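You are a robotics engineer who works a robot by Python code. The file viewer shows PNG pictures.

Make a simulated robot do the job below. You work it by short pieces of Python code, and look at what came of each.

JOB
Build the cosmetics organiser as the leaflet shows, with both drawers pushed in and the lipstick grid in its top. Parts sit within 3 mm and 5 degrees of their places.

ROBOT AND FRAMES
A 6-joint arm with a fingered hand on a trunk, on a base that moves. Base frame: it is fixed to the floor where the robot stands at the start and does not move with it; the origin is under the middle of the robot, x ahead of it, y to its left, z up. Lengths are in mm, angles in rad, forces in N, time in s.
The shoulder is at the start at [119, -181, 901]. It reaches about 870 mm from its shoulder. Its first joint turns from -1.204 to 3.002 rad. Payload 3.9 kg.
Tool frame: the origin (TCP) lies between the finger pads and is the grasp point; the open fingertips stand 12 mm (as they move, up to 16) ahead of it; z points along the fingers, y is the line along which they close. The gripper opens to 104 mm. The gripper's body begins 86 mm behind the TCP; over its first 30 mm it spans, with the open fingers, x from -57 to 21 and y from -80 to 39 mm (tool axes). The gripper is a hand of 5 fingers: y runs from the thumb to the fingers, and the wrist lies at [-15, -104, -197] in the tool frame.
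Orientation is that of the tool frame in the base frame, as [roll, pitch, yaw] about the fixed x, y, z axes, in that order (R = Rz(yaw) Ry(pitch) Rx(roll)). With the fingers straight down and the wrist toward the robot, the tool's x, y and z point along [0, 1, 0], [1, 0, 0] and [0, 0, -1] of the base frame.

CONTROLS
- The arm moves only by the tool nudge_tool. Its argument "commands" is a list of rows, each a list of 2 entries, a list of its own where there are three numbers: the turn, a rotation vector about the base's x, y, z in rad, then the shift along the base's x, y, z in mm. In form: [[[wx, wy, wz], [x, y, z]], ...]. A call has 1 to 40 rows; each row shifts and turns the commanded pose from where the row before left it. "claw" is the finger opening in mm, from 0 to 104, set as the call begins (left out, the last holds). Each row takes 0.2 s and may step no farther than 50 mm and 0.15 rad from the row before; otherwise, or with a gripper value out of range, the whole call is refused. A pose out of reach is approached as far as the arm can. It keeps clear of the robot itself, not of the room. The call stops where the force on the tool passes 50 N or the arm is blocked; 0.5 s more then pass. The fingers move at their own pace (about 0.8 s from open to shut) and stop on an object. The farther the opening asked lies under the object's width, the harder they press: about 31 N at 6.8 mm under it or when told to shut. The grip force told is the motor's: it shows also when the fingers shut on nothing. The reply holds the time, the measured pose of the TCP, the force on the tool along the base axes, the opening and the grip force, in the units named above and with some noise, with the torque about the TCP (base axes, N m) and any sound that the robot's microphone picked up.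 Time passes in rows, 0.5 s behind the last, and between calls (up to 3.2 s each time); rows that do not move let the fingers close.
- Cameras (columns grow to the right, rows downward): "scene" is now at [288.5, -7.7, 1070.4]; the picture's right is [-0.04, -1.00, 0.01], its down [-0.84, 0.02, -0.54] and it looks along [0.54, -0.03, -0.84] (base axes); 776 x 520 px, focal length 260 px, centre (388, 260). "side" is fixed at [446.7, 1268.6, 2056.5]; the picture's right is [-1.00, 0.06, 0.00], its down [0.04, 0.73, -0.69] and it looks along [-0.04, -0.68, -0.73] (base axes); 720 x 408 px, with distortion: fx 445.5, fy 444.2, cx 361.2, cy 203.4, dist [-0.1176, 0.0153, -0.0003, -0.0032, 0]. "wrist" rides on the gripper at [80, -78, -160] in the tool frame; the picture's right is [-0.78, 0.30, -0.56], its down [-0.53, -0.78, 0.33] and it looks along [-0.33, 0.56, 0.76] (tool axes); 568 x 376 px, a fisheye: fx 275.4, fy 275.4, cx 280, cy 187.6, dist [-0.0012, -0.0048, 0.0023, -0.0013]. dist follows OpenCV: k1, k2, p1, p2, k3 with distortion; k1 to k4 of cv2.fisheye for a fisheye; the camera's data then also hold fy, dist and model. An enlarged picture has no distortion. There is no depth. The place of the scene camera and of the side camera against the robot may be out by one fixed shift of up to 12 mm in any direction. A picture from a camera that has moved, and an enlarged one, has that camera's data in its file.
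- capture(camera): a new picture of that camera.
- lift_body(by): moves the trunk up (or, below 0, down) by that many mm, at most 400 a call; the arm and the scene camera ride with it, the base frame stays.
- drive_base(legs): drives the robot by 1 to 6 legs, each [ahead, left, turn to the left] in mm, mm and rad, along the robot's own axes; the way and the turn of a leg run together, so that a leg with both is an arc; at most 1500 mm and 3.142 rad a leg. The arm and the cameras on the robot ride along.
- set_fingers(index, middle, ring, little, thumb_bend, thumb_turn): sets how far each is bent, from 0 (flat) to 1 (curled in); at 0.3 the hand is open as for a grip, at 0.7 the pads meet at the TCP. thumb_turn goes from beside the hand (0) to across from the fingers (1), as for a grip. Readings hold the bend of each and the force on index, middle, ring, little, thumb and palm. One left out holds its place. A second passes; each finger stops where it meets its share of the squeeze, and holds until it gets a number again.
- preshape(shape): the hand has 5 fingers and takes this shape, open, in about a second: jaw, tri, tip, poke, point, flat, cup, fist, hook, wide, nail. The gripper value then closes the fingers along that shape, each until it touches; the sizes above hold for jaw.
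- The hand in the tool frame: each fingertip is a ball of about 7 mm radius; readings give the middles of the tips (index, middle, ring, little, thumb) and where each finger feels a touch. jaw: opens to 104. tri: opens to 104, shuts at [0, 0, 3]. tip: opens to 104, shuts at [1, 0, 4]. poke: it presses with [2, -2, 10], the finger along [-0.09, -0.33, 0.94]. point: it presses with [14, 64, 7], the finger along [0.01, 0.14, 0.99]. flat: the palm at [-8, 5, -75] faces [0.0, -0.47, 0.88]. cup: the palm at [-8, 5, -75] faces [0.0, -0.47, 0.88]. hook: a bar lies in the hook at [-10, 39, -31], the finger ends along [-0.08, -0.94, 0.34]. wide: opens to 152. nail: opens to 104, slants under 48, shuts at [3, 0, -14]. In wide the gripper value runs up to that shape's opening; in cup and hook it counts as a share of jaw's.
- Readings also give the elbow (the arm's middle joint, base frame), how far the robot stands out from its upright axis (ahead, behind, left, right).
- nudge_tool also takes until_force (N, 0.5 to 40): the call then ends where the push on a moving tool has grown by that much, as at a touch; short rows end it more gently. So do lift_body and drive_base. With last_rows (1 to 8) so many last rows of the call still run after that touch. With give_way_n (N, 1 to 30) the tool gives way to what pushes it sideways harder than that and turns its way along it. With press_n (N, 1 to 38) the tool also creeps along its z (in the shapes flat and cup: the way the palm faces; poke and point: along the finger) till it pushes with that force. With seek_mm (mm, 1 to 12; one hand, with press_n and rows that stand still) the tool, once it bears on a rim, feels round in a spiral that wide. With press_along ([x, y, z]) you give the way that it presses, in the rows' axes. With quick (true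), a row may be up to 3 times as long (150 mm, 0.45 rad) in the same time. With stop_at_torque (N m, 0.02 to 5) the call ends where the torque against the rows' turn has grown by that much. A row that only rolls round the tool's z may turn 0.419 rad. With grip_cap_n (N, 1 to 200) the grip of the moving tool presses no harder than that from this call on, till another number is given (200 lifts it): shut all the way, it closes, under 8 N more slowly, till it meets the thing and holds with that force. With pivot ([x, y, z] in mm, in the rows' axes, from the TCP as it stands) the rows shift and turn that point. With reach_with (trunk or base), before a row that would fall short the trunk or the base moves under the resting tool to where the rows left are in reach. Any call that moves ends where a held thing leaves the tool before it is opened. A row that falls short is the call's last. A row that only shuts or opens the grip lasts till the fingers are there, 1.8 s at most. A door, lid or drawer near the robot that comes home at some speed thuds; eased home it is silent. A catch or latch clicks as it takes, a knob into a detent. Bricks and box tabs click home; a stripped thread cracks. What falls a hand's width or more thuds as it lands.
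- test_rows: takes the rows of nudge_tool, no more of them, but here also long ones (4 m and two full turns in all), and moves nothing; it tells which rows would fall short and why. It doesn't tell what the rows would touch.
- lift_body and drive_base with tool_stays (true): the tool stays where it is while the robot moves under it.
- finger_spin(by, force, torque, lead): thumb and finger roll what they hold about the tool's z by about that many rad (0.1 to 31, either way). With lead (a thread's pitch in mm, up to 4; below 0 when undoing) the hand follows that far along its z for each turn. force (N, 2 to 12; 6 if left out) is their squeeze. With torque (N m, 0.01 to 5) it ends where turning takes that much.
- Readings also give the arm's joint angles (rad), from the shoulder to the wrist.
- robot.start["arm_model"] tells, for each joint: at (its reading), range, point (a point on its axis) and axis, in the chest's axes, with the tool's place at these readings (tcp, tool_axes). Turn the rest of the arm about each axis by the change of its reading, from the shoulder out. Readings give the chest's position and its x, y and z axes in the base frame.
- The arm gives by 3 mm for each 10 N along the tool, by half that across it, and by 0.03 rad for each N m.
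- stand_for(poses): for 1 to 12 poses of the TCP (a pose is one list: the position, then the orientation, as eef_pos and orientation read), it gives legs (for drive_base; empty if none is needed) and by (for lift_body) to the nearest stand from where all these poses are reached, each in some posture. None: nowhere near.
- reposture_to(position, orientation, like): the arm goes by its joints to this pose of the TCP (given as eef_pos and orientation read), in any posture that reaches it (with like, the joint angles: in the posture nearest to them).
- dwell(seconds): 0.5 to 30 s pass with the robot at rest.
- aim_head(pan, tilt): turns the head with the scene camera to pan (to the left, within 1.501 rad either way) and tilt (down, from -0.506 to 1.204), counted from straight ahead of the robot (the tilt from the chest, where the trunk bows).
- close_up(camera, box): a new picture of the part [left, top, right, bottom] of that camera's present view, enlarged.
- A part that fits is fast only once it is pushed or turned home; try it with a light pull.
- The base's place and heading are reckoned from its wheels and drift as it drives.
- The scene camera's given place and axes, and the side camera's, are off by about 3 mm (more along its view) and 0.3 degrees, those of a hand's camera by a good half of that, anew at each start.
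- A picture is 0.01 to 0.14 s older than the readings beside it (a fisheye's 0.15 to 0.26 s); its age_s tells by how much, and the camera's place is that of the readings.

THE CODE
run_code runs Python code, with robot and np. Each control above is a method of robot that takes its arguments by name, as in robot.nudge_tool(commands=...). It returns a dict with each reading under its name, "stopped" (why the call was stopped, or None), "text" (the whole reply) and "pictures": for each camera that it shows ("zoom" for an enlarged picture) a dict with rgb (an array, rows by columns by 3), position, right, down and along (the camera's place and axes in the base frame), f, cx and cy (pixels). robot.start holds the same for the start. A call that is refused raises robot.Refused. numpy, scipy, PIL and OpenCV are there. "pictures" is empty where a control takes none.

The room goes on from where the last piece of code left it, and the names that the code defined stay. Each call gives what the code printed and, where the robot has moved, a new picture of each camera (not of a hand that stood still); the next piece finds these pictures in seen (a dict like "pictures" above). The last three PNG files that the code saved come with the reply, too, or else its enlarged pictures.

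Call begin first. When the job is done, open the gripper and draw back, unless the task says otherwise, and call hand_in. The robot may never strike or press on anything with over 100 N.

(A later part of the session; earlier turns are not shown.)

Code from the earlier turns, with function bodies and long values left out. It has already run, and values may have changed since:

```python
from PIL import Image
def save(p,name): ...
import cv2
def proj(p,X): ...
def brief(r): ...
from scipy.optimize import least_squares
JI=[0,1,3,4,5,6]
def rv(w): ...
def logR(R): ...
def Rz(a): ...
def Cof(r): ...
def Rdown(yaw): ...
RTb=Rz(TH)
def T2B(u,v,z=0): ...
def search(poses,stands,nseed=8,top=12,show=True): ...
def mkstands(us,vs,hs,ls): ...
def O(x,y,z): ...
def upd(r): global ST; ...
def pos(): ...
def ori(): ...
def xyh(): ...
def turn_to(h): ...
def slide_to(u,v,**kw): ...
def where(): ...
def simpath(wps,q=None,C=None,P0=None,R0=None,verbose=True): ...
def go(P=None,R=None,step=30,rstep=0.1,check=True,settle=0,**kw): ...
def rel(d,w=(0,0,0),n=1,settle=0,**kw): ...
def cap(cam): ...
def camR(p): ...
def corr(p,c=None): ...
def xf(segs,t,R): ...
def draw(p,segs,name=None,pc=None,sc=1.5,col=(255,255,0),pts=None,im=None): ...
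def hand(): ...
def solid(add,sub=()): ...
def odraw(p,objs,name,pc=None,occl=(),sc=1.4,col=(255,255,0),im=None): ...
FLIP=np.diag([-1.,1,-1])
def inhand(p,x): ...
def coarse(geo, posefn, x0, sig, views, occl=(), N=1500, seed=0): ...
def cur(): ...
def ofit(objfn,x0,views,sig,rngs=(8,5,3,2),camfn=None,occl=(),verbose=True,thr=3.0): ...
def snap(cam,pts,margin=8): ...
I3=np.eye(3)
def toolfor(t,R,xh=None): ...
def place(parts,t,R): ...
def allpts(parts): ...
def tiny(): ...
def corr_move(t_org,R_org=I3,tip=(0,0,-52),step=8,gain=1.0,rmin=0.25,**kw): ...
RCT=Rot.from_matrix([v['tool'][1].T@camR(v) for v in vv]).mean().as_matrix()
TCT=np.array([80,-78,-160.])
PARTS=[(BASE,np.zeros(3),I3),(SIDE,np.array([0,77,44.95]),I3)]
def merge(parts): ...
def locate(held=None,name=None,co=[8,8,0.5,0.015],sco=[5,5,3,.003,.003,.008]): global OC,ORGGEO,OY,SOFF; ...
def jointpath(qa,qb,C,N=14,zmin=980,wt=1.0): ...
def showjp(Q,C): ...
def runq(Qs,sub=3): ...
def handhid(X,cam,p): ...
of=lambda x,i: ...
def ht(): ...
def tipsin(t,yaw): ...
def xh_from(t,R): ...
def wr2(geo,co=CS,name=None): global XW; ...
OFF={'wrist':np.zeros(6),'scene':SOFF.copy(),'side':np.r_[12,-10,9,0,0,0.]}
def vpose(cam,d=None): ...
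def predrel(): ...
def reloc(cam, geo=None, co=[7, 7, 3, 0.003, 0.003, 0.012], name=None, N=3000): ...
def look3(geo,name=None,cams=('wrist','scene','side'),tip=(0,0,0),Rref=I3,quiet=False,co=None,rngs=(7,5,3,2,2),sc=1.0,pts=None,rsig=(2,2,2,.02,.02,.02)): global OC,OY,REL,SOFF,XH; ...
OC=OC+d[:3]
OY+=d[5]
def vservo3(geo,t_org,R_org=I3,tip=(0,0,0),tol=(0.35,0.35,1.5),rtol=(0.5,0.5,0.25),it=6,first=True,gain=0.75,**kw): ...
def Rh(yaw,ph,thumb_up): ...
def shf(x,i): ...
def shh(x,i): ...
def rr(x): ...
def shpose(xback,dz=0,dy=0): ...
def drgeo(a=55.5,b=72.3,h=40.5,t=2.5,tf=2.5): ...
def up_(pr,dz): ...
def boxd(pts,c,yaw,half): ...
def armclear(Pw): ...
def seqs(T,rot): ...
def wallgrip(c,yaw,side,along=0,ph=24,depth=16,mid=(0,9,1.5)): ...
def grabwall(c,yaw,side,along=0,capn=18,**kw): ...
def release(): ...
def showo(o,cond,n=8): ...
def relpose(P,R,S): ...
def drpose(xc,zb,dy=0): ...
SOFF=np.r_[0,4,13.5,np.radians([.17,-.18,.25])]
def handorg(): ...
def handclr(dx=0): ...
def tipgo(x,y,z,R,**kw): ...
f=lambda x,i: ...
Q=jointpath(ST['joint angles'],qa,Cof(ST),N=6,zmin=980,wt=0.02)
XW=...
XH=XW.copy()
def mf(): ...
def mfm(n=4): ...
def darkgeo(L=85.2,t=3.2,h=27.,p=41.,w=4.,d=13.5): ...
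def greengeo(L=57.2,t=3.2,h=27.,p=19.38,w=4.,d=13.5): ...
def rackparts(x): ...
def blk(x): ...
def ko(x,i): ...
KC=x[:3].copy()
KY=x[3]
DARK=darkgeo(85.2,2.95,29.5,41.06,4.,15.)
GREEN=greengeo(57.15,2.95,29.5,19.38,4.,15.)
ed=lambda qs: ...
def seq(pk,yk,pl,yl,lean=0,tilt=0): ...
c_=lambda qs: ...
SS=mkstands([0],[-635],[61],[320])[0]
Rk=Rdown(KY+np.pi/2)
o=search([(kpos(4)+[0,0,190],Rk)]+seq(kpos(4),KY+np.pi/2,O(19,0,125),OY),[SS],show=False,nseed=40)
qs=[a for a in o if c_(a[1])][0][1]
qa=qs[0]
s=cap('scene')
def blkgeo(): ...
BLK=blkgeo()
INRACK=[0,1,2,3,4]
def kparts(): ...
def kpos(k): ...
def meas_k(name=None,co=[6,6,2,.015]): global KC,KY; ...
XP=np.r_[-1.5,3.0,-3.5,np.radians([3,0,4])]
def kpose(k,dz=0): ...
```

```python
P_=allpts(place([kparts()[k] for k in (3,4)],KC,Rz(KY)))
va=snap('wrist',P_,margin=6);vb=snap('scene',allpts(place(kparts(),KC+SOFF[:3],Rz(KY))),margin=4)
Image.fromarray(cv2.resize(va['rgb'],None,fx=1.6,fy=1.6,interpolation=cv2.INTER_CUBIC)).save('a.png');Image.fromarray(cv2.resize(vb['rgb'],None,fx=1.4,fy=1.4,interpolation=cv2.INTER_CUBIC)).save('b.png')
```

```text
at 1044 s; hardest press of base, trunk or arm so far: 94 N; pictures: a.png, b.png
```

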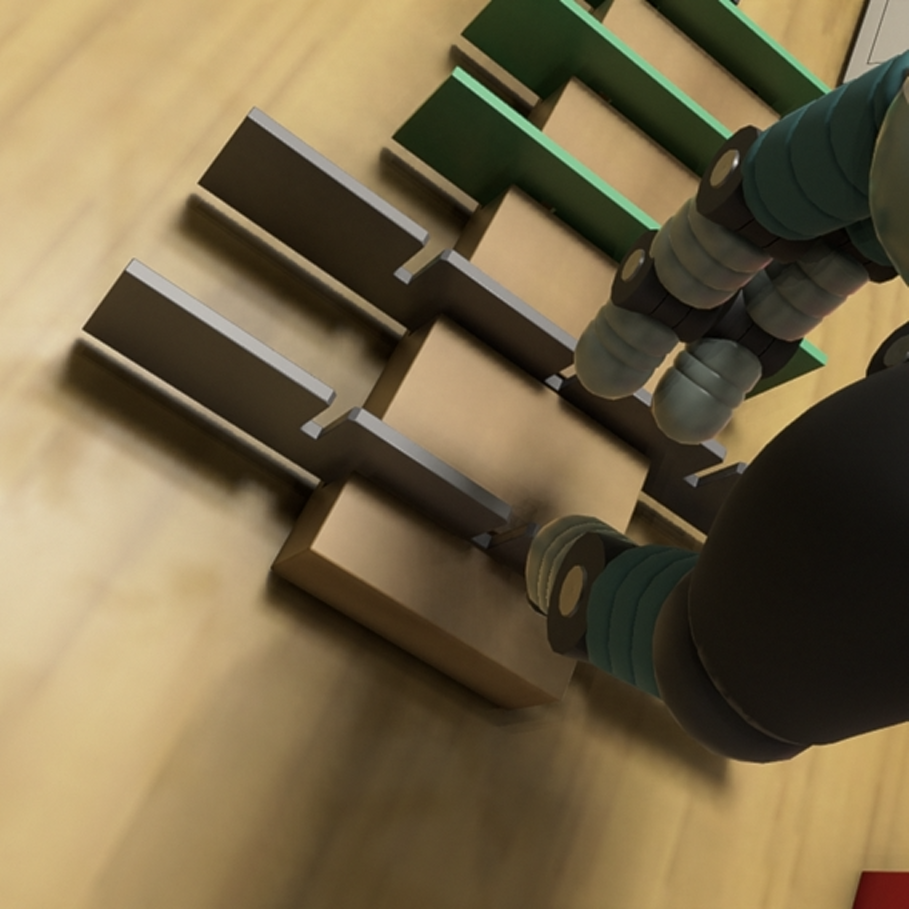

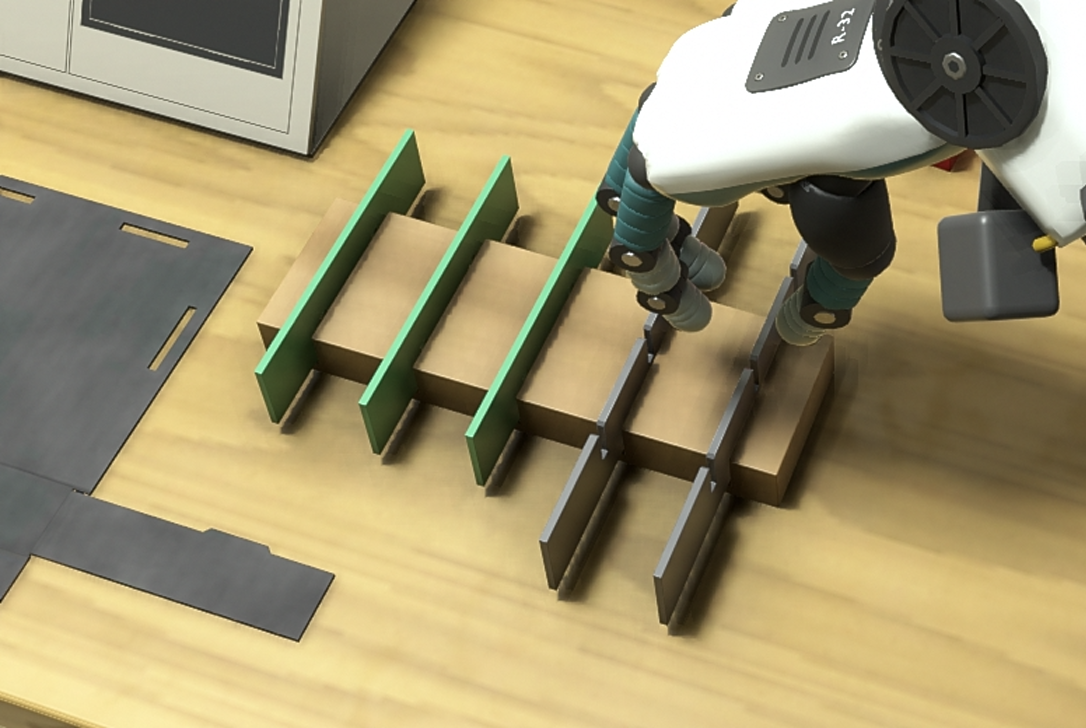

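```python
def kp(x,k,sx,sy,z_):
    L=x[5] if k<3 else x[4];return np.array([sx*L,(2-k)*x[11]+sy*x[6]/2,z_])
def kobs(x):
    t,h,p,w,d=x[6:11];S=x[11];y4=-2*S;y3=-S
    W=[(kp(x,4,-1,-1,0),(126,270)),(kp(x,4,-1,1,0),(134,259)),(kp(x,4,-1,-1,-h),(83,329)),(kp(x,3,-1,-1,0),(248,116)),(kp(x,3,-1,1,0),(255,107)),(kp(x,3,-1,-1,-h),(198,183)),(kp(x,2,-1,-1,0),(451,76)),(kp(x,2,-1,-1,-h),(391,138)),(kp(x,2,1,-1,0),(824,365)),
       ((-p-w/2,y4-t/2,0),(330,403)),((-p+w/2,y4-t/2,0),(349,418)),((-p-w/2,y4-t/2,-d),(301,429)),((-w/2,y4-t/2,0),(506,521)),((-p-w/2,y3-t/2,0),(424,244)),((p-w/2,y3-t/2,0),(723,459)),((-x[13],-x[14],x[12]),(310,548)),((-x[13],-x[14],-x[15]),(273,567)),((x[13],-x[14],x[12]),(560,700))]
    Sx=[(kp(x,4,-1,-1,0),(661,576)),(kp(x,4,-1,-1,-h),(669,625)),(kp(x,3,-1,-1,0),(547,542)),(kp(x,3,-1,-1,-h),(557,589)),(kp(x,2,-1,-1,0),(474,437)),(kp(x,2,-1,-1,-h),(484,485)),(kp(x,0,-1,-1,0),(262,375)),(kp(x,0,-1,-1,-h),(279,422)),(kp(x,0,1,-1,0),(415,131)),(kp(x,1,1,-1,0),(511,157)),((-x[13],-x[14],x[12]),(777,475)),((-x[13],-x[14],-x[15]),(778,505)),((-x[13],x[14],x[12]),(258,323))]
    r=[]
    for (v,L,sc_,off,dy) in [(va,W,1.6,0,0),(vb,Sx,1.4,x[16:19],x[19])]:
        P=np.array([np.array(a,float) for a,b in L])@Rz(x[3]+dy).T+x[:3]+off;r+=list((proj(corr(v),P)-(np.array([b for a,b in L])+.5)/sc_+.5).ravel())
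    return np.r_[r,(x[16:19]-SOFF[:3])/2,x[19]/0.005,(x[4]-85.2)/0.5]
x=least_squares(kobs,np.r_[KC,KY,85.2,57.15,2.95,29.5,41.06,4,15,39.9,-15,30,99,33.5,SOFF[:3],0]).x
print(RTb.T@x[:3],np.degrees(x[3]),x[4:],np.round(kobs(x),1))
```

```text
[ 491.92 -360.86  817.26] 8.886878594734714 [ 84.84  57.     2.74  30.93  40.74   4.51  15.31  39.82 -16.19  29.64  99.28  35.75   0.4   -0.52  10.56   0.  ] [-0.6  0.4  0.2 -0.1  0.1 -0.2 -0.7  0.5 -0.4  0.3  0.1  0.1  0.1 -0.3  0.4 -0.4 -0.5  0.1 -0.   1.   1.1  0.  -1.1 -1.5  1.4 -0.   0.5  0.6  0.2  0.7 -0.3
 -0.1 -0.2 -0.5 -0.4 -0.3  0.4  0.5 -0.8 -0.7  0.1 -0.4 -0.1  0.2 -0.6 -0.2  0.4  0.6  0.1 -1.   0.1  1.  -0.1  0.1 -0.1 -0.1 -0.1 -0.2  0.4  0.  -0.3 -0.5
 -0.7 -2.4 -1.7  0.2 -0.7]
at 1044 s; hardest press of base, trunk or arm so far: 94 N; pictures: none, as the robot has not moved
```

```python
def ko(x,i):
    ps=[(greengeo(x[5],x[6],x[7],19.38,x[9],x[10]) if k<3 else darkgeo(x[4],x[6],x[7],x[8],x[9],x[10]),np.array([x[20+k],(2-k)*x[11]+x[25+k],0]),I3) for k in INRACK]
    ps.append((solid([(-x[13],x[13],-x[14],x[14],-x[15],x[12])],[(-35,35,k*x[11]-2.3,k*x[11]+2.3,-31.6,0) for k in range(-2,3)]),np.zeros(3),I3))
    return place(ps,x[:3]+i*x[16:19],Rz(x[3]+i*x[19]))
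x2=ofit(ko,np.r_[x,np.zeros(10)],[va,vb],[1,1,1,.01,.4,.4,.3,1,.4,.4,1,.3,1,1,1,1,2,2,2,.005]+[.3]*10,rngs=(3,2,2,2));print();print(RTb.T@x2[:3],np.degrees(x2[3]),x2[4:20],ofit.sd[4:12])
odraw(va,ko(x2,0),'a.png',sc=1.5);odraw(vb,ko(x2,1),'b.png',sc=1.3)
```

```text
fit [(725, 0.14, 0.98), (881, 0.17, 0.98)] 
[ 491.93 -361.13  817.9 ] 8.825101388576627 [ 85.    56.94   2.86  31.41  40.77   4.27  16.05  39.87 -16.13  29.8   99.36  37.32  -0.03  -0.18  10.71   0.  ] [0.21 0.2  0.05 0.14 0.16 0.24 0.35 0.09]
at 1044 s; hardest press of base, trunk or arm so far: 94 N; pictures: a.png, b.png
```

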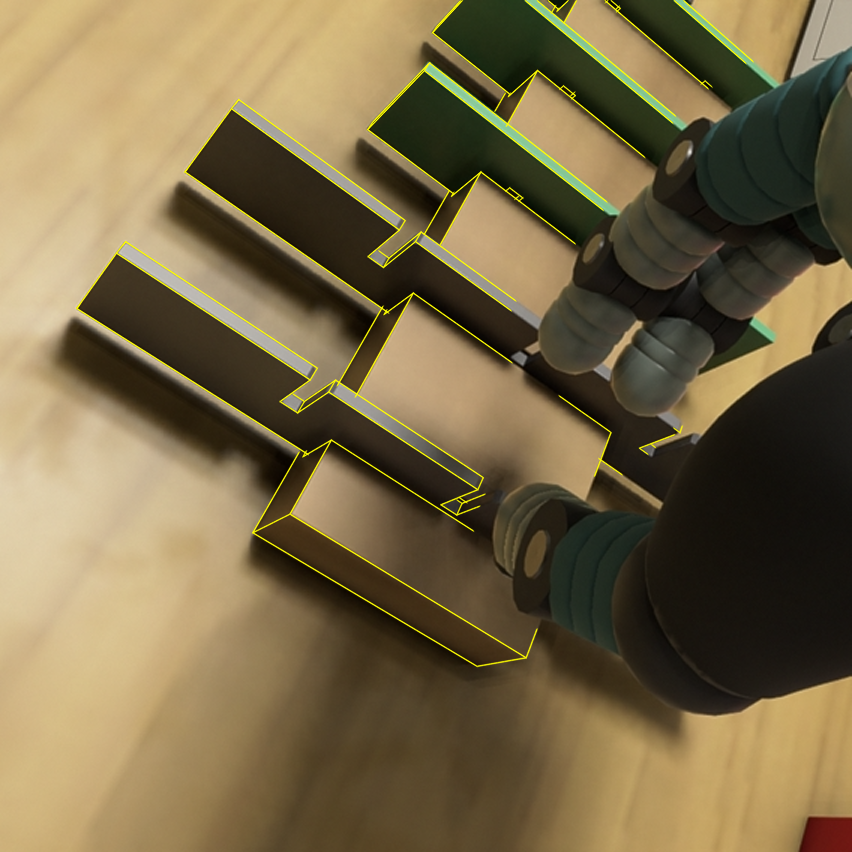

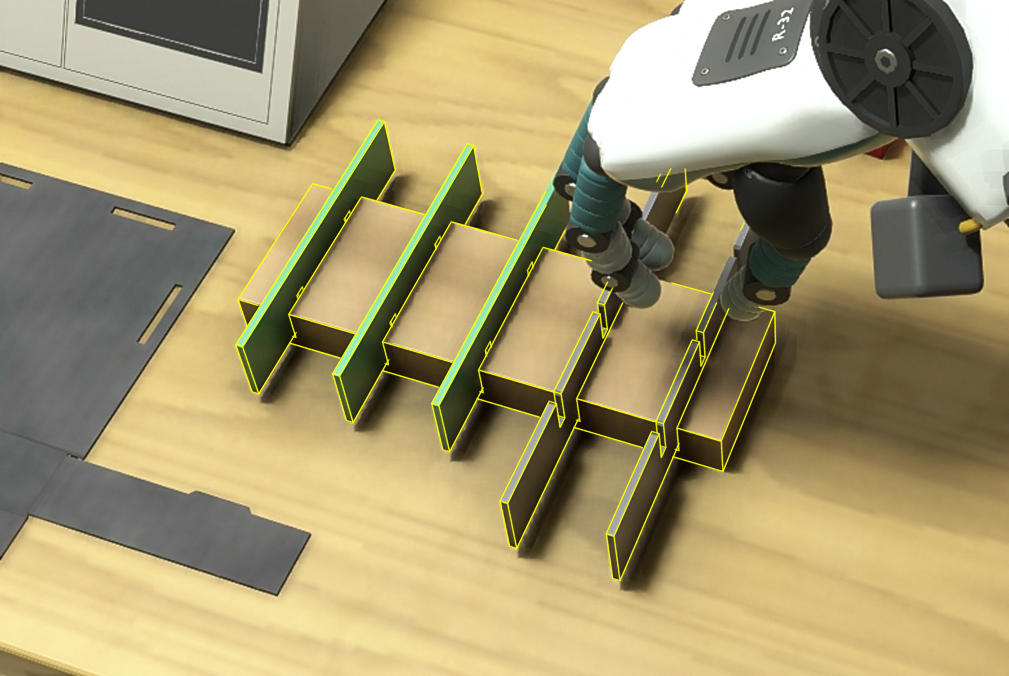

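```python
SH=31.4;DARK=darkgeo(85.0,2.86,SH,40.8,4.2,16.);GREEN=greengeo(56.95,2.86,SH,19.38,4.2,16.)
BLK=solid([(-29.8,29.8,-99.4,99.4,-37.3,-16.1)],[(-35,35,k*39.9-2.3,k*39.9+2.3,-31.6,0) for k in range(-2,3)])
KC=x2[:3].copy();KY=x2[3];SOFF[:3]=x2[16:19]
XP=np.r_[-1.5,3.5,-2.8,np.radians([3,0,4])]
def pickstrip(k,geo,capn=12):
    global XW,XH
    go(*kpose(k,22),settle=1);print(tipsin(kpos(k),KY)[[0,1,4]].round(1).tolist())
    go(*kpose(k,0),step=3,until_force=2,settle=2,grip_cap_n=capn);brief(ST);print(tipsin(kpos(k),KY)[[0,1,4]].round(1).tolist())
    if ST['stopped']: rel([0,0,1.5],settle=1)
    upd(robot.set_fingers(index=0.655,middle=0.655,thumb_bend=0.69,thumb_turn=1.0))
    upd(robot.set_fingers(index=0.78,middle=0.78,thumb_bend=0.79,thumb_turn=1.0));upd(robot.dwell(seconds=0.5));ht();print(tipsin(kpos(k),KY)[[0,1,4]].round(1).tolist())
    XW=xh_from(kpos(k),Rz(KY))
    rel([0,0,24],n=12,until_force=3);brief(ST)
    if ST['stopped']: return False
    rel([0,0,26],n=4,settle=3);ht();INRACK.remove(k)
    wr2(geo,co=[1.5,2,1.5,.1,.02,.05],name='ab');XH=XW.copy();return True
pickstrip(4,DARK)
```

```text
[[-7.9, 14.8, 15.6], [9.5, 16.6, 15.9], [1.3, -20.3, 14.6]]
STOPPED: stopped in row 10: the force on the tool changed by as much as was asked; the commanded pose now lies on the row's line, as far along as the tool got
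stop: stopped in row 10: the force on the tool changed by as much as was asked; the commanded pose now lies on the row's line, as far along as the tool got | pos [ 559.5 -353.3  813.9] ori [3.092, 0.002, -2.92] F [0.9, -0.3, 3.8] M [-0.1, -0.03, 0.02] gap 20.9 gf 2.0
[[-8.1, 14.6, -7.7], [9.3, 16.3, -7.3], [1.1, -20.6, -8.5]]
fingers gap 0.0 bend [0.68, 0.69, 0.95, 0.96, 0.72, 1.0] ff [5.6, 4.9, 0.1, 0.0, 10.9, 0.0] tips [[8.2, 10.8, 3.2], [-10.7, 9.5, 2.2], [-25.1, -6.9, -55.9], [-37.6, -8.0, -61.7], [1.6, -1.6, 1.5]]
   F [0.64, -0.36, 0.16] M [0.02, 0.01, 0.02] [[7.6, 5.9, 2.7], [-10.8, 4.9, 1.5], None, None, [2.5, 2.9, 1.3]]
[[-9.1, 6.2, -3.1], [9.8, 6.2, -2.2], [-1.6, -5.8, -2.1]]
stop: None | pos [ 559.  -352.6  841.1] ori [3.09, 0.001, -2.919] F [0.5, -0.1, 0.3] M [0.0, -0.03, -0.04] gap 0.0 gf 10.0
fingers gap 0.0 bend [0.67, 0.7, 0.95, 0.96, 0.72, 1.0] ff [6.2, 4.1, 0.0, 0.1, 10.3, 0.1] tips [[7.5, 12.6, 3.8], [-10.7, 9.5, 2.2], [-25.1, -6.9, -55.9], [-37.6, -8.0, -61.7], [3.3, -2.6, 0.7]]
   F [-0.09, -0.07, -0.03] M [0.02, 0.01, 0.0] [[7.5, 7.1, 2.6], [-10.4, 5.2, 1.4], None, None, [2.3, 2.6, 1.8]]
1054.5 ih [-2.2   4.74 -1.95] [10.54 -2.08  7.49] world [ 558.46 -346.2   866.72] ypr [ 5.34 -2.41 -7.36] [(168, 0.11, 0.98), (126, 0.22, 0.95)]
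at 1055 s; hardest press of base, trunk or arm so far: 94 N; pictures: scene, wrist, side, a.png, b.png
```

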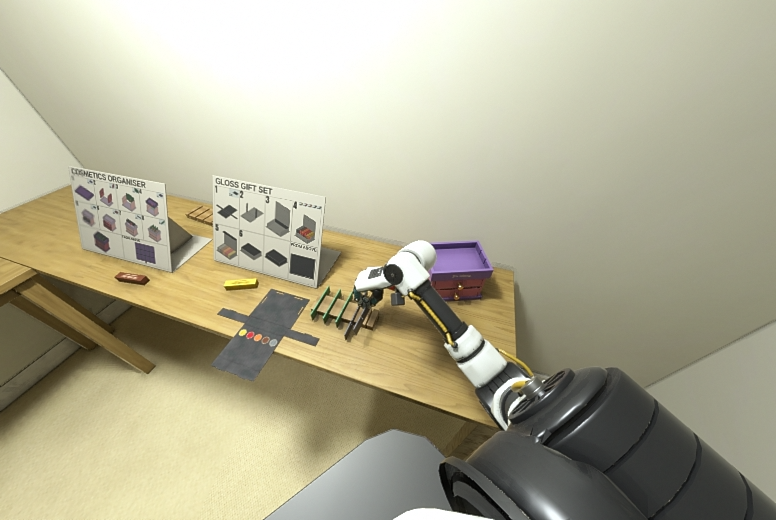

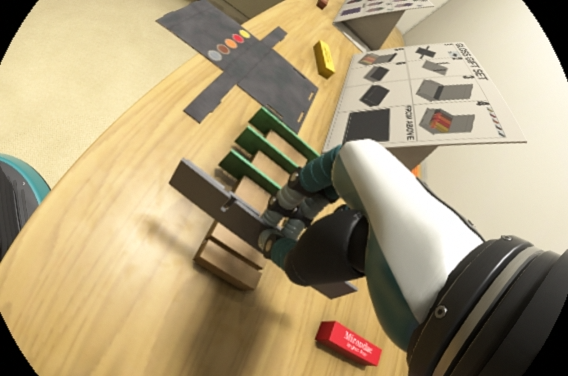

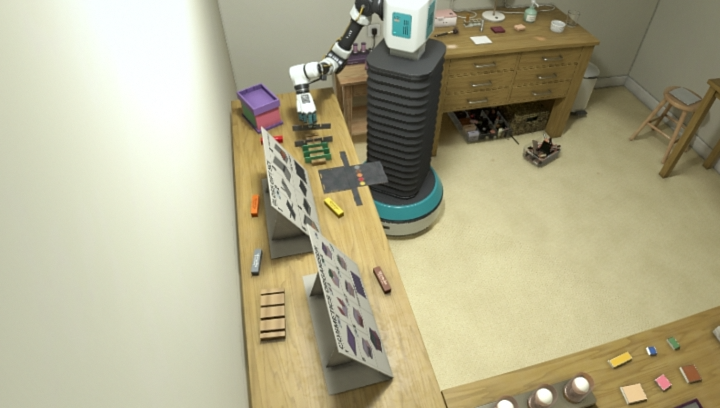

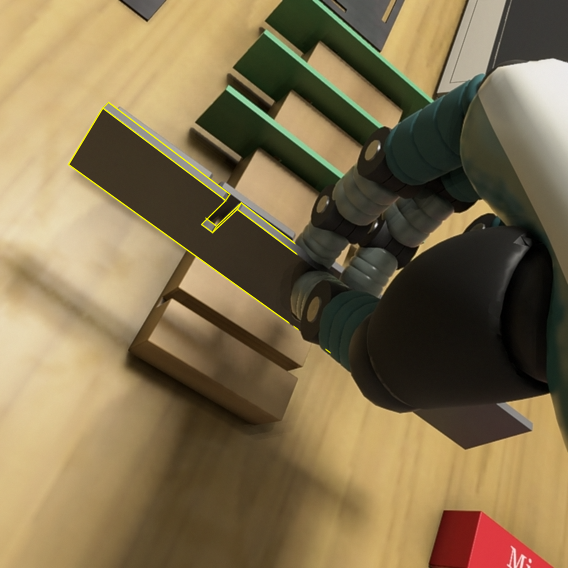

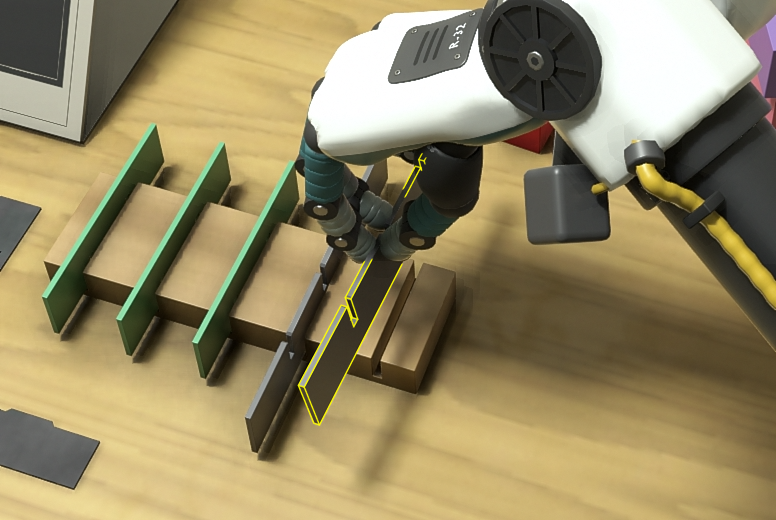

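```python
s=cap('wrist');s['cam']='wrist';save(s,'a.png');Image.fromarray(cv2.resize(s['rgb'],None,fx=2,fy=2,interpolation=cv2.INTER_CUBIC)).save('a.png')
```

```text
at 1055 s; hardest press of base, trunk or arm so far: 94 N; pictures: a.png
```

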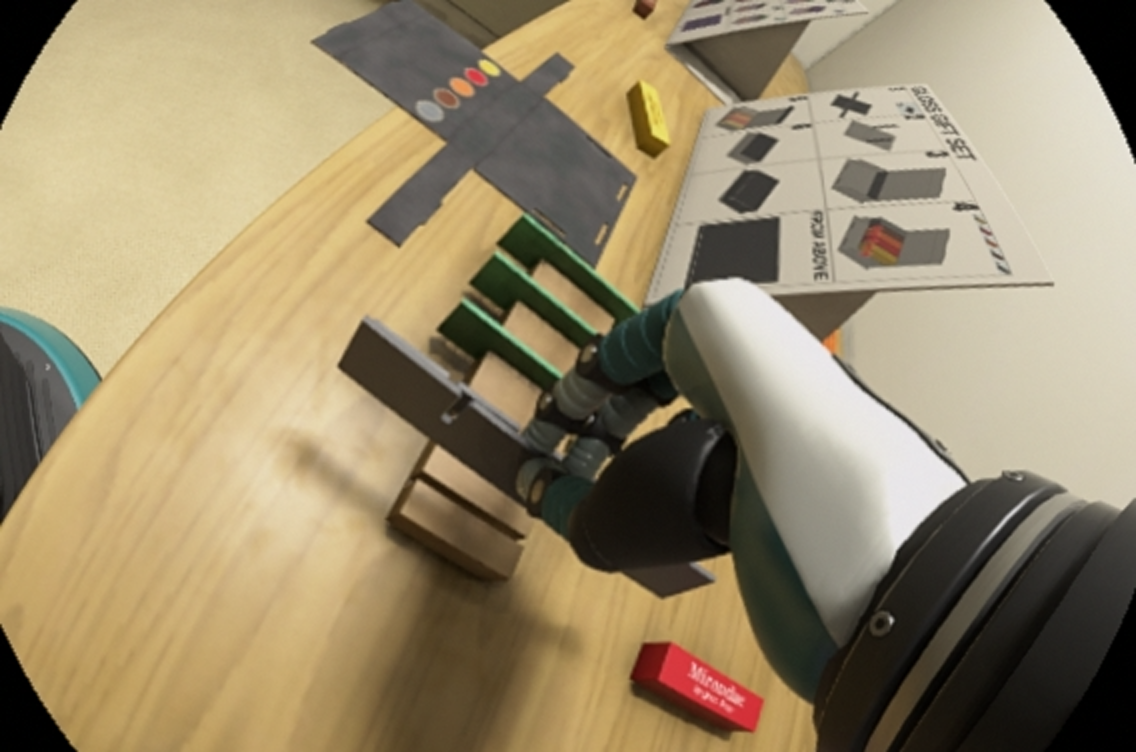

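```python
HPOLY=np.array([(735,272),(690,280),(665,292),(595,335),(575,360),(545,385),(520,435),(520,462),(510,480),(520,505),(545,530),(565,545),(580,570),(610,580),(650,574),(700,566),(728,558),(735,600),(760,660),(810,710),(812,752),(1136,752),(1136,490),(1010,463),(972,472),(940,425),(850,352),(770,285)],float)/2
HM=np.zeros((376,568),np.uint8);cv2.fillPoly(HM,[np.round(HPOLY).astype(np.int32)],1)
WFULL={k:s[k] for k in s if k!='rgb'};_P,_R=pos(),ori()
Rw=camR(s)@RCT.T;Pw_=np.array(s['position'])-Rw@TCT;WC=corr(s)
WT=dict(WC);WT['position']=Rw.T@(WC['position']-Pw_)
for k in ('right','down','along'): WT[k]=Rw.T@WC[k]
_hh0=handhid
def handhid(X,cam,p):
    if p.get('cam')=='wrist' and 'tool' in p and p['tips'][4][1]>-8 and p['tips'][4][1]<4 and p['tips'][0][1]<16:
        P,R=p['tool'];uv=np.round(proj(WT,(X-P)@R)).astype(int);ok=(uv[:,0]>=0)&(uv[:,0]<568)&(uv[:,1]>=0)&(uv[:,1]<376)
        return ~ok|(HM[np.clip(uv[:,1],0,375),np.clip(uv[:,0],0,567)]>0)
    return _hh0(X,cam,p)
wr2(DARK,co=None,name='ab');XH=XW.copy()
RD=Rz(-np.pi/2)
def spose(x,y,zb,Ro): return toolfor(O(x,y,zb+SH),Rz(OY)@Ro)
t,R=inhand(cur(),XH)
wps=[toolfor(np.r_[t[:2],975],Rz(KY)),toolfor(np.r_[(t[:2]+OC[:2])/2,985],Rz(KY-0.6)),spose(19.4,0,160,RD),spose(19.4,0,135,RD),spose(19.4,0,100.7,RD),spose(-19.4,0,100.7,RD)]
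print(simpath(wps))
```

```text
1054.5 ih [-2.17  4.68 -2.12] [10.56 -2.15  7.51] world [ 558.44 -346.27  866.9 ] ypr [ 5.32 -2.49 -7.37] [(202, 0.1, 0.96), (126, 0.22, 0.95)]
sim fails at [ 636.69 -410.65  978.77] e [0.11] [-0.22  1.37  2.16  1.18 -0.64  0.16]
(False, array([-0.13,  1.22,  0.  ,  2.14,  1.18, -0.79,  0.06]))
at 1055 s; hardest press of base, trunk or arm so far: 94 N; pictures: a.png, b.png
```

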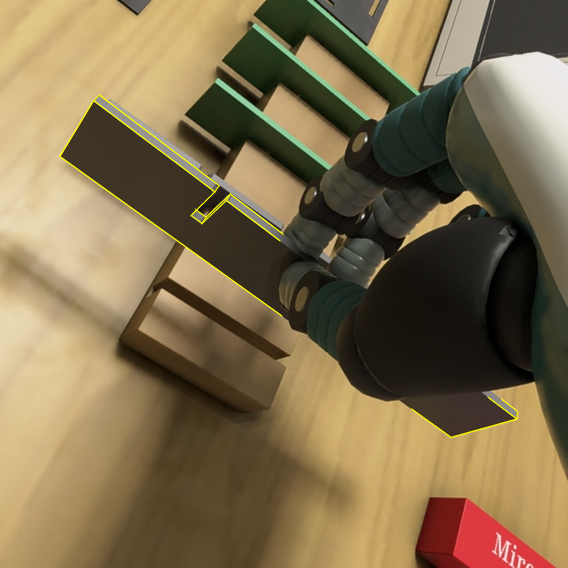

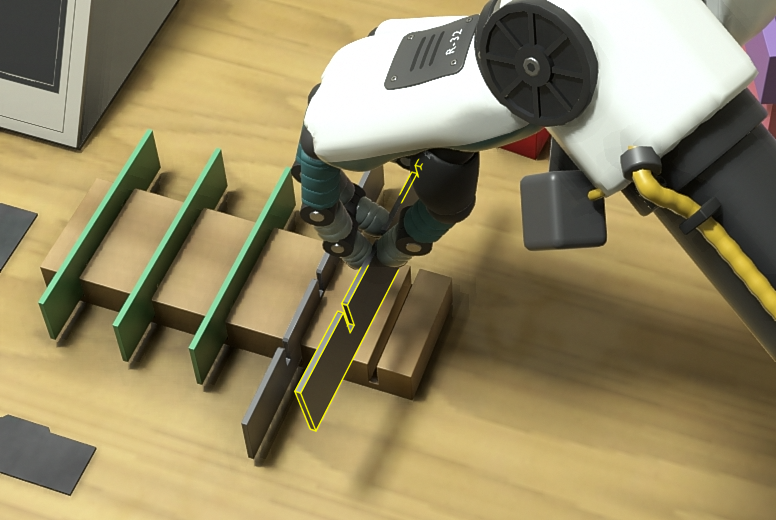

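```python
x_,y_,h_=xyh()
poses=[spose(19.4,0,165,RD),spose(19.4,0,135,RD),spose(19.4,0,100.7,RD),spose(-19.4,0,100.7,RD),spose(-19.4,0,165,RD)]
st=[(x_,y_,np.radians(h),l) for h in (40,45,50,55,61) for l in (320,360,400)]
o=search(poses,st,show=False,nseed=30);showo(o,lambda qs:qs[0][5]<0 and qs[0][1]<1.5,15)
```

```text
[  -3. -638.] 40 360 sc 0.87 [ 0.53  0.36  1.52  0.38 -1.21  0.01] [ 0.4   0.41  1.71  0.4  -1.25  0.09]
[  -3. -638.] 40 400 sc 0.87 [ 0.49  0.34  1.43  0.36 -1.1  -0.02] [ 0.35  0.38  1.62  0.38 -1.14  0.05]
[  -3. -638.] 45 360 sc 0.87 [ 0.42  0.52  1.61  0.45 -1.18  0.14] [ 0.27  0.59  1.78  0.47 -1.19  0.24]
[  -3. -638.] 50 360 sc 0.87 [ 0.27  0.7   1.69  0.52 -1.11  0.3 ] [ 0.09  0.81  1.85  0.54 -1.07  0.46]
[  -3. -638.] 50 400 sc 0.87 [ 0.25  0.64  1.6   0.48 -1.02  0.25] [ 0.08  0.72  1.76  0.48 -1.    0.38]
[  -3. -638.] 45 320 sc 0.87 [ 0.47  0.56  1.68  0.48 -1.28  0.17] [ 0.32  0.65  1.86  0.51 -1.28  0.29]
[  -3. -638.] 55 400 sc 0.87 [ 0.06  0.83  1.66  0.53 -0.92  0.45] [-0.15  0.96  1.82  0.49 -0.84  0.67]
[  -3. -638.] 40 320 sc 0.87 [ 0.58  0.39  1.59  0.39 -1.32  0.04] [ 0.46  0.44  1.78  0.42 -1.36  0.12]
[  -3. -638.] 50 320 sc 0.87 [ 0.31  0.77  1.76  0.57 -1.19  0.34] [ 0.12  0.92  1.93  0.61 -1.12  0.53]
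[  -3. -638.] 45 400 sc 0.87 [ 0.38  0.48  1.52  0.42 -1.08  0.1 ] [ 0.24  0.53  1.7   0.43 -1.09  0.2 ]
[  -3. -638.] 55 360 sc 0.69 [ 0.06  0.94  1.75  0.59 -0.97  0.53] [-0.24  1.18  1.9   0.54 -0.8   0.87]
at 1055 s; hardest press of base, trunk or arm so far: 94 N; pictures: none, as the robot has not moved
```

```python
go(*toolfor(np.r_[t[:2],975],Rz(KY-0.1)),step=15,rstep=0.04);turn_to(np.radians(48));where()
upd(robot.aim_head(pan=-0.45,tilt=0.65))
print(simpath([spose(19.4,0,160,RD)]));go(*spose(19.4,0,160,RD),step=15,rstep=0.05,settle=2);where();ht()
wr2(DARK,co=[1,1.5,1,.05,.01,.02]);XH=XW.copy()
locate(held=DARK,co=[6,6,1,.015],name='ab')
```

```text
robot uv [  -2.79 -631.41] hd 48.0 lift 319.0 q [ 0.14  0.75  2.15  1.1  -1.29 -0.21] tcp uv [ 520.85 -560.66  971.7 ] elbow uv [ 307.44 -909.5  1023.3 ]
sim ok mar 0.40 sg 0.23 clr 201 [ 0.36  0.7   1.74  0.54 -1.22  0.28]
(np.True_, array([ 0.36,  0.7 ,  0.  ,  1.74,  0.54, -1.22,  0.28]))
robot uv [  -2.7  -631.52] hd 48.0 lift 319.0 q [ 0.35  0.7   1.76  0.54 -1.23  0.29] tcp uv [ 704.93 -649.48  982.1 ] elbow uv [ 340.95 -869.72 1030.8 ]
fingers gap 0.0 bend [0.67, 0.7, 0.95, 0.96, 0.72, 1.0] ff [6.2, 4.0, 0.0, 0.0, 10.2, 0.0] tips [[7.5, 12.6, 3.8], [-10.7, 9.5, 2.2], [-25.1, -6.9, -55.9], [-37.6, -8.0, -61.7], [3.3, -2.6, 0.7]]
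   F [-0.2, 0.01, -0.23] M [-0.01, -0.02, 0.04] [[7.8, 6.8, 3.1], [-10.1, 5.6, 1.8], None, None, [1.6, 3.4, 1.4]]
1063.9 ih [-2.11  4.94 -1.76] [10.89 -2.64  8.19] world [ 810.9  -512.76  983.78] ypr [-59.67  -0.26  -0.52] [(204, 0.07, 0.98), (63, 0.18, 0.92)]
fit [(375, 0.23, 0.9)] coarse 0.80 org [ 802.2  -521.21  795.84] 31.19 delta [6.14 2.92 1.72]
fit [(877, 0.3, 0.86)] coarse 0.79 SOFF [-3.73  0.79 12.53] [0.27 0.05 0.37]
at 1064 s; hardest press of base, trunk or arm so far: 94 N; pictures: scene, wrist, side, a.png, b.png
```

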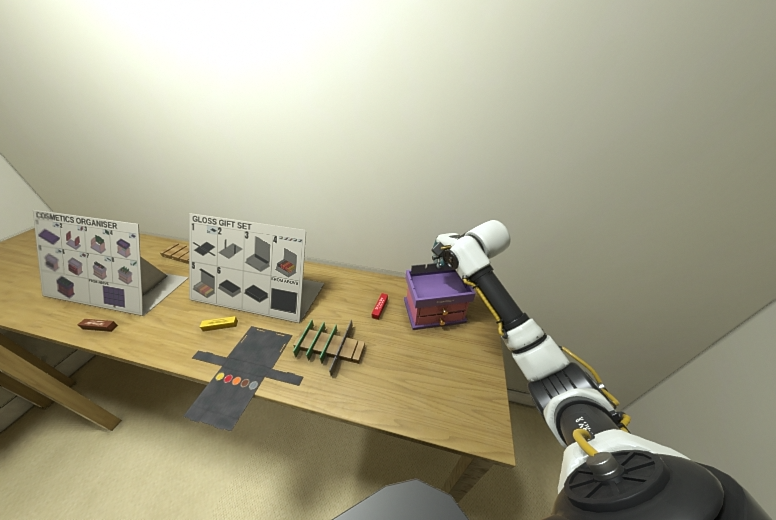

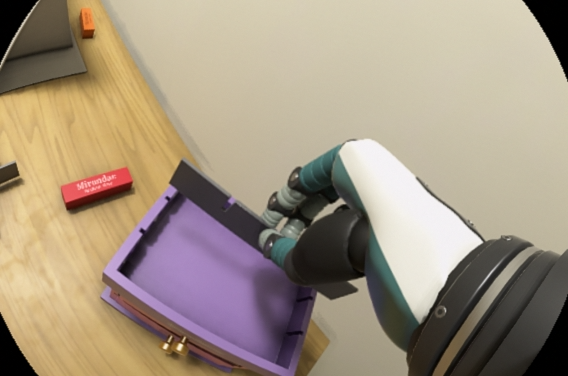

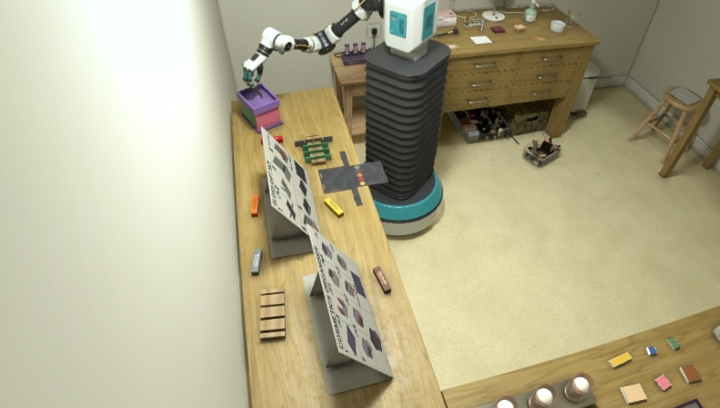

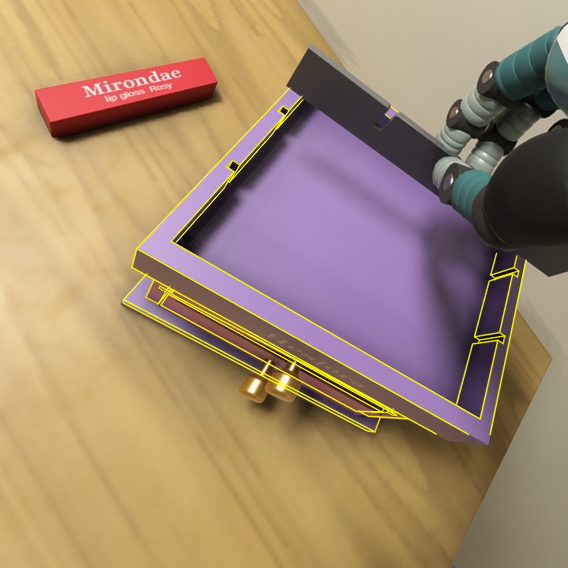

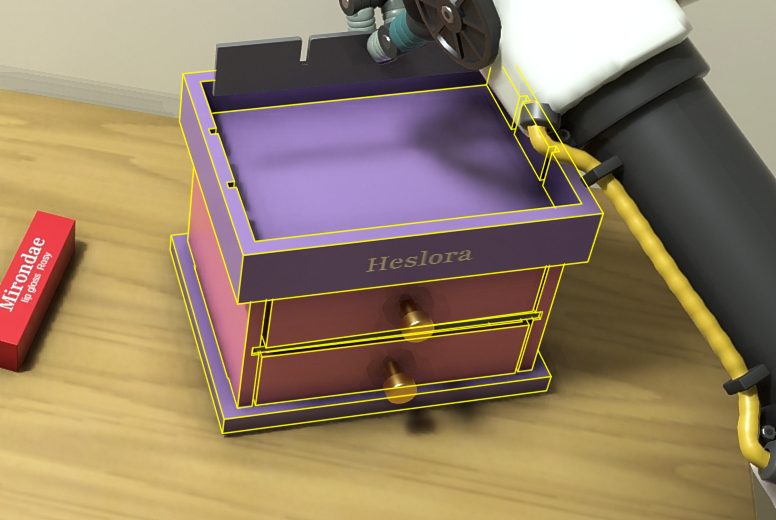

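```python
OFF['wrist']=np.zeros(6);OFF['scene']=SOFF.copy()
go(*spose(19.4,0,130,RD),step=8,settle=2,until_force=2)
reloc('side',DARK,co=[8,8,4,.003,.003,.012])
TOP=[PARTS[4]]
def box_(c,r): return np.array(c,float)+np.array([[a,b,d] for a in(-1,1) for b in(-1,1) for d in(-1,1)])*r
def look4(geo,specs,Rref,name=None,tip=(0,0,-SH),rngs=(6,4,3,2,2),quiet=False,rsig=(1.5,1.5,1.5,.02,.015,.015),zfix=None):
    global XH,OC,OY,REL,SOFF
    vs=[snap(c,xf(np.array(P_),*vpose(c)),margin=3 if c=='wrist' else 2) for c,P_ in specs];cams=[c for c,_ in specs]
    for v in vs:
        if v['cam']=='side': v['arm']=(v['arm'][0]+OFF['side'][:3],v['arm'][1]);v['tool']=(v['tool'][0]+OFF['side'][:3],v['tool'][1])
    iw=[i for i,c in enumerate(cams) if c=='wrist'];P0,Rt0=vs[iw[0]]['tool']
    for i in iw[1:]:   # put all wrist pictures on the first one's tool pose
        P,Rt=vs[i]['tool'];D=Rt0@Rt.T;vs[i]['position']=P0+D@(np.array(vs[i]['position'])-P)
        for k in ('right','down','along'): vs[i][k]=D@np.array(vs[i][k])
        vs[i]['tool']=(P0,Rt0)
    t,R=inhand(vs[iw[0]],XH);t0,R0=Rz(-OY)@(t-OC),Rz(-OY)@R
    uc=list(dict.fromkeys(cams));x0=np.r_[np.zeros(6),np.concatenate([OFF[c] for c in uc])]
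    def objs(x,i):
        j=uc.index(cams[i]);return place(TOP+[(geo,t0+x[:3],rv(x[3:6])@R0)],*vpose(cams[i],x[6+6*j:12+6*j]))
    # first pass: overview pictures only, then all
    ov=[cams.index(c) for c in uc]
    x=ofit(lambda x,k:objs(x,ov[k]),x0,[vs[i] for i in ov],list(rsig)+[2,2,2,.005,.005,.008]*len(uc),rngs=rngs,verbose=False)
    x=ofit(objs,x,vs,list(np.array(rsig)*0.7)+[1,1,1,.003,.003,.004]*len(uc),rngs=(4,3,2),verbose=False)
    REL=(t0+x[:3],rv(x[3:6])@R0)
    if name:
        for i,c in enumerate(name):
            if c!='-': odraw(vs[i],objs(x,i),c+'.png',sc=1.0)
    look4.vs=vs
    for j,c in enumerate(uc): OFF[c]=x[6+6*j:12+6*j].copy()
    d=np.r_[OFF['wrist'][:3],0,0,OFF['wrist'][5]];OC=OC+d[:3];OY=OY+d[5]
    for c in OFF: OFF[c]=OFF[c]-d
    SOFF=OFF['scene'];to,Ro=vpose('wrist');XH=np.r_[Rt0.T@(to+Ro@REL[0]-P0),logR(Rt0.T@Ro@REL[1]@FLIP.T)]
    tp=REL[0]+REL[1]@np.array(tip,float);w=np.degrees(logR(REL[1]@Rref.T))
    if not quiet: print('tip',tp,'rot',w,'sd',ofit.sd[:3],[q[2] if q else 0 for q in ofit.q],'| ih',XH[:3],np.degrees(XH[3:]))
    return tp,w
def dspec(x): return [('wrist',box_((0,0,135),(68,92,28))),('wrist',box_((x,78,135),(16,16,18))),('wrist',box_((x,-78,135),(16,16,18))),('scene',box_((0,0,130),(66,90,35))),('side',box_((0,0,130),(66,90,35)))]
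tp,w=look4(DARK,dspec(19.4),RD,name='-ab-c')
```

```text
fit [(444, 0.25, 0.92)] side coarse 0.81 [15.37 23.32  9.23] [0.16 0.27 1.33]
tip [ 19.55   3.12 129.71] rot [-0.29 -0.38  0.02] sd [0.1  0.06 0.11] [0.95, 0.77, 0.75, 0.94, 0.98] | ih [-2.13  4.8  -1.99] [10.88 -2.56  8.23]
at 1066 s; hardest press of base, trunk or arm so far: 94 N; pictures: scene, wrist, side, a.png, b.png, c.png
```

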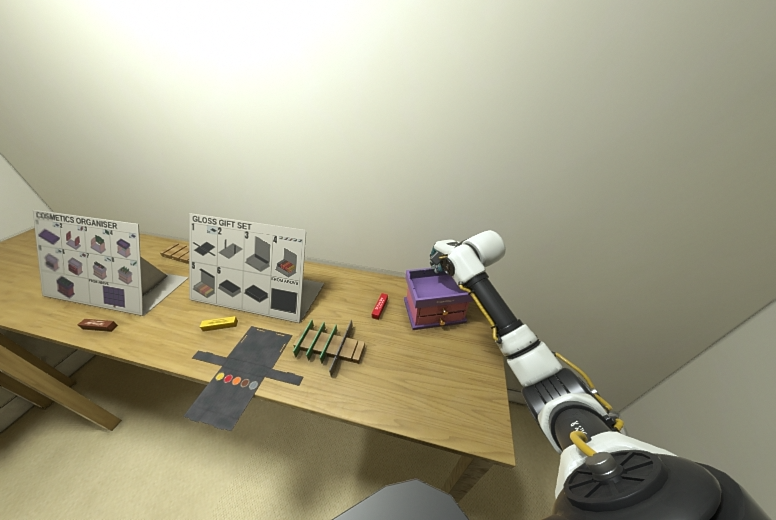

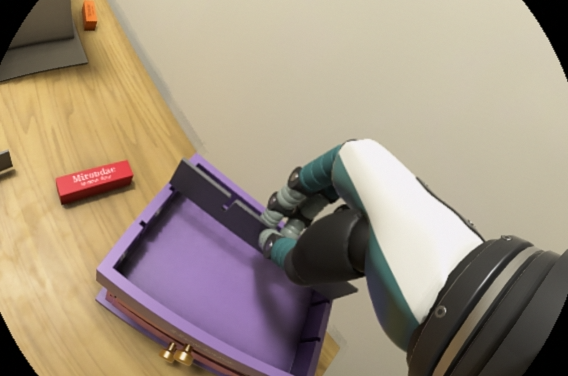

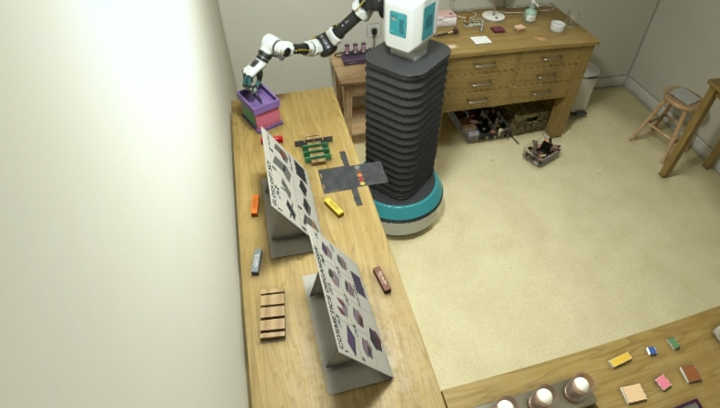

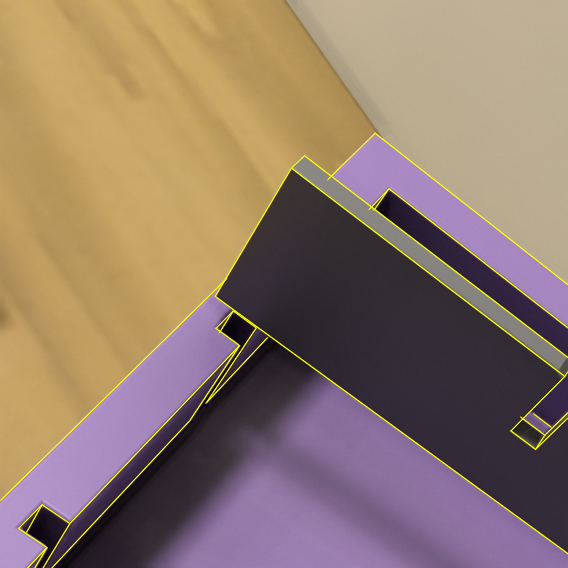

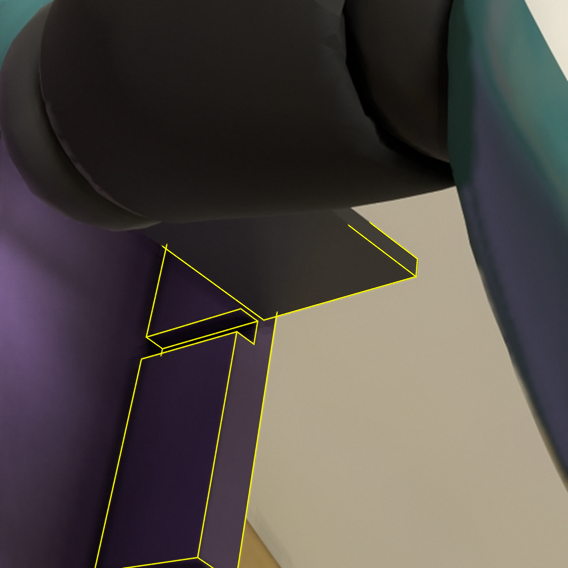

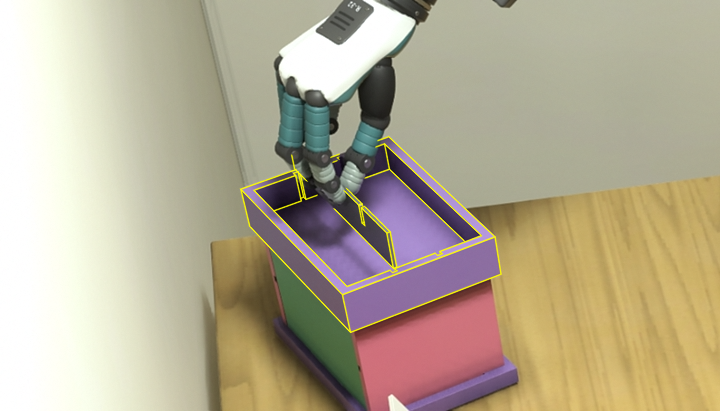

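```python
STIP=(0,0,-SH)
def vservo4(geo,specs,t_org,Ro,tol=(0.25,0.3,0.9),rtol=(0.6,0.9,0.22),it=7,first=False,gain=0.75):
    for k in range(it+1):
        if k or first: tp,w=look4(geo,specs,Ro,quiet=True,rngs=(5,3,2))
        else: tp,w=REL[0]+REL[1]@np.array(STIP),np.degrees(logR(REL[1]@Ro.T))
        e=tp-np.array(t_org);print('  err',e,w,[q[2] if q else 0 for q in ofit.q])
        rok=(np.abs(w)<rtol).all()
        if (np.abs(e)<tol).all() and rok: return True
        if k==it: return False
        corr_move(t_org,Ro,STIP,rmin=99 if rok else 0,gain=gain if np.linalg.norm(e)<2.5 else 1,step=4);upd(robot.dwell(seconds=0.5))
ok=vservo4(DARK,dspec(19.4),[19.38,0,126.5],RD);print(ok)
if ok:
    rel([0,0,-8],n=10,until_force=1.8,settle=2);brief(ST)
    tp,w=look4(DARK,dspec(19.4),RD,name='-ab-c')
else: tiny()
```

```text
err [0.17 3.12 3.21] [-0.29 -0.38  0.02] [0.95, 0.77, 0.75, 0.94, 0.98]
  err [ 0.36 -0.18 -0.5 ] [-0.29 -0.39 -0.  ] [0.95, 0.77, 0.79, 0.94, 0.98]
  err [ 0.38 -0.2  -0.43] [-0.25 -0.34  0.04] [0.95, 0.75, 0.8, 0.93, 0.98]
  err [ 0.37 -0.19 -0.43] [-0.23 -0.33  0.07] [0.94, 0.76, 0.76, 0.93, 0.98]
  err [-0.31  0.3  -0.49] [-0.25 -0.33  0.03] [0.95, 0.75, 0.82, 0.93, 0.98]
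  err [-0.01  0.61  0.51] [-0.25 -0.32  0.02] [0.96, 0.76, 0.77, 0.91, 0.98]
  err [ 0.18 -0.18 -0.52] [-0.23 -0.32  0.06] [0.94, 0.76, 0.74, 0.93, 0.98]
True
stop: None | pos [ 816.1 -513.8  944.2] ori [2.945, -0.025, 2.265] F [0.5, 0.4, -0.2] M [0.01, 0.0, 0.01] gap 0.0 gf 9.4
tip [ 19.93  -0.18 119.11] rot [-0.19  0.55  0.1 ] sd [0.1  0.06 0.11] [0.96, 0.75, 0.77, 0.96, 0.97] | ih [-2.1   4.86 -2.01] [11.84 -2.34  8.14]
at 1075 s; hardest press of base, trunk or arm so far: 94 N; pictures: scene, wrist, side, a.png, b.png, c.png
```

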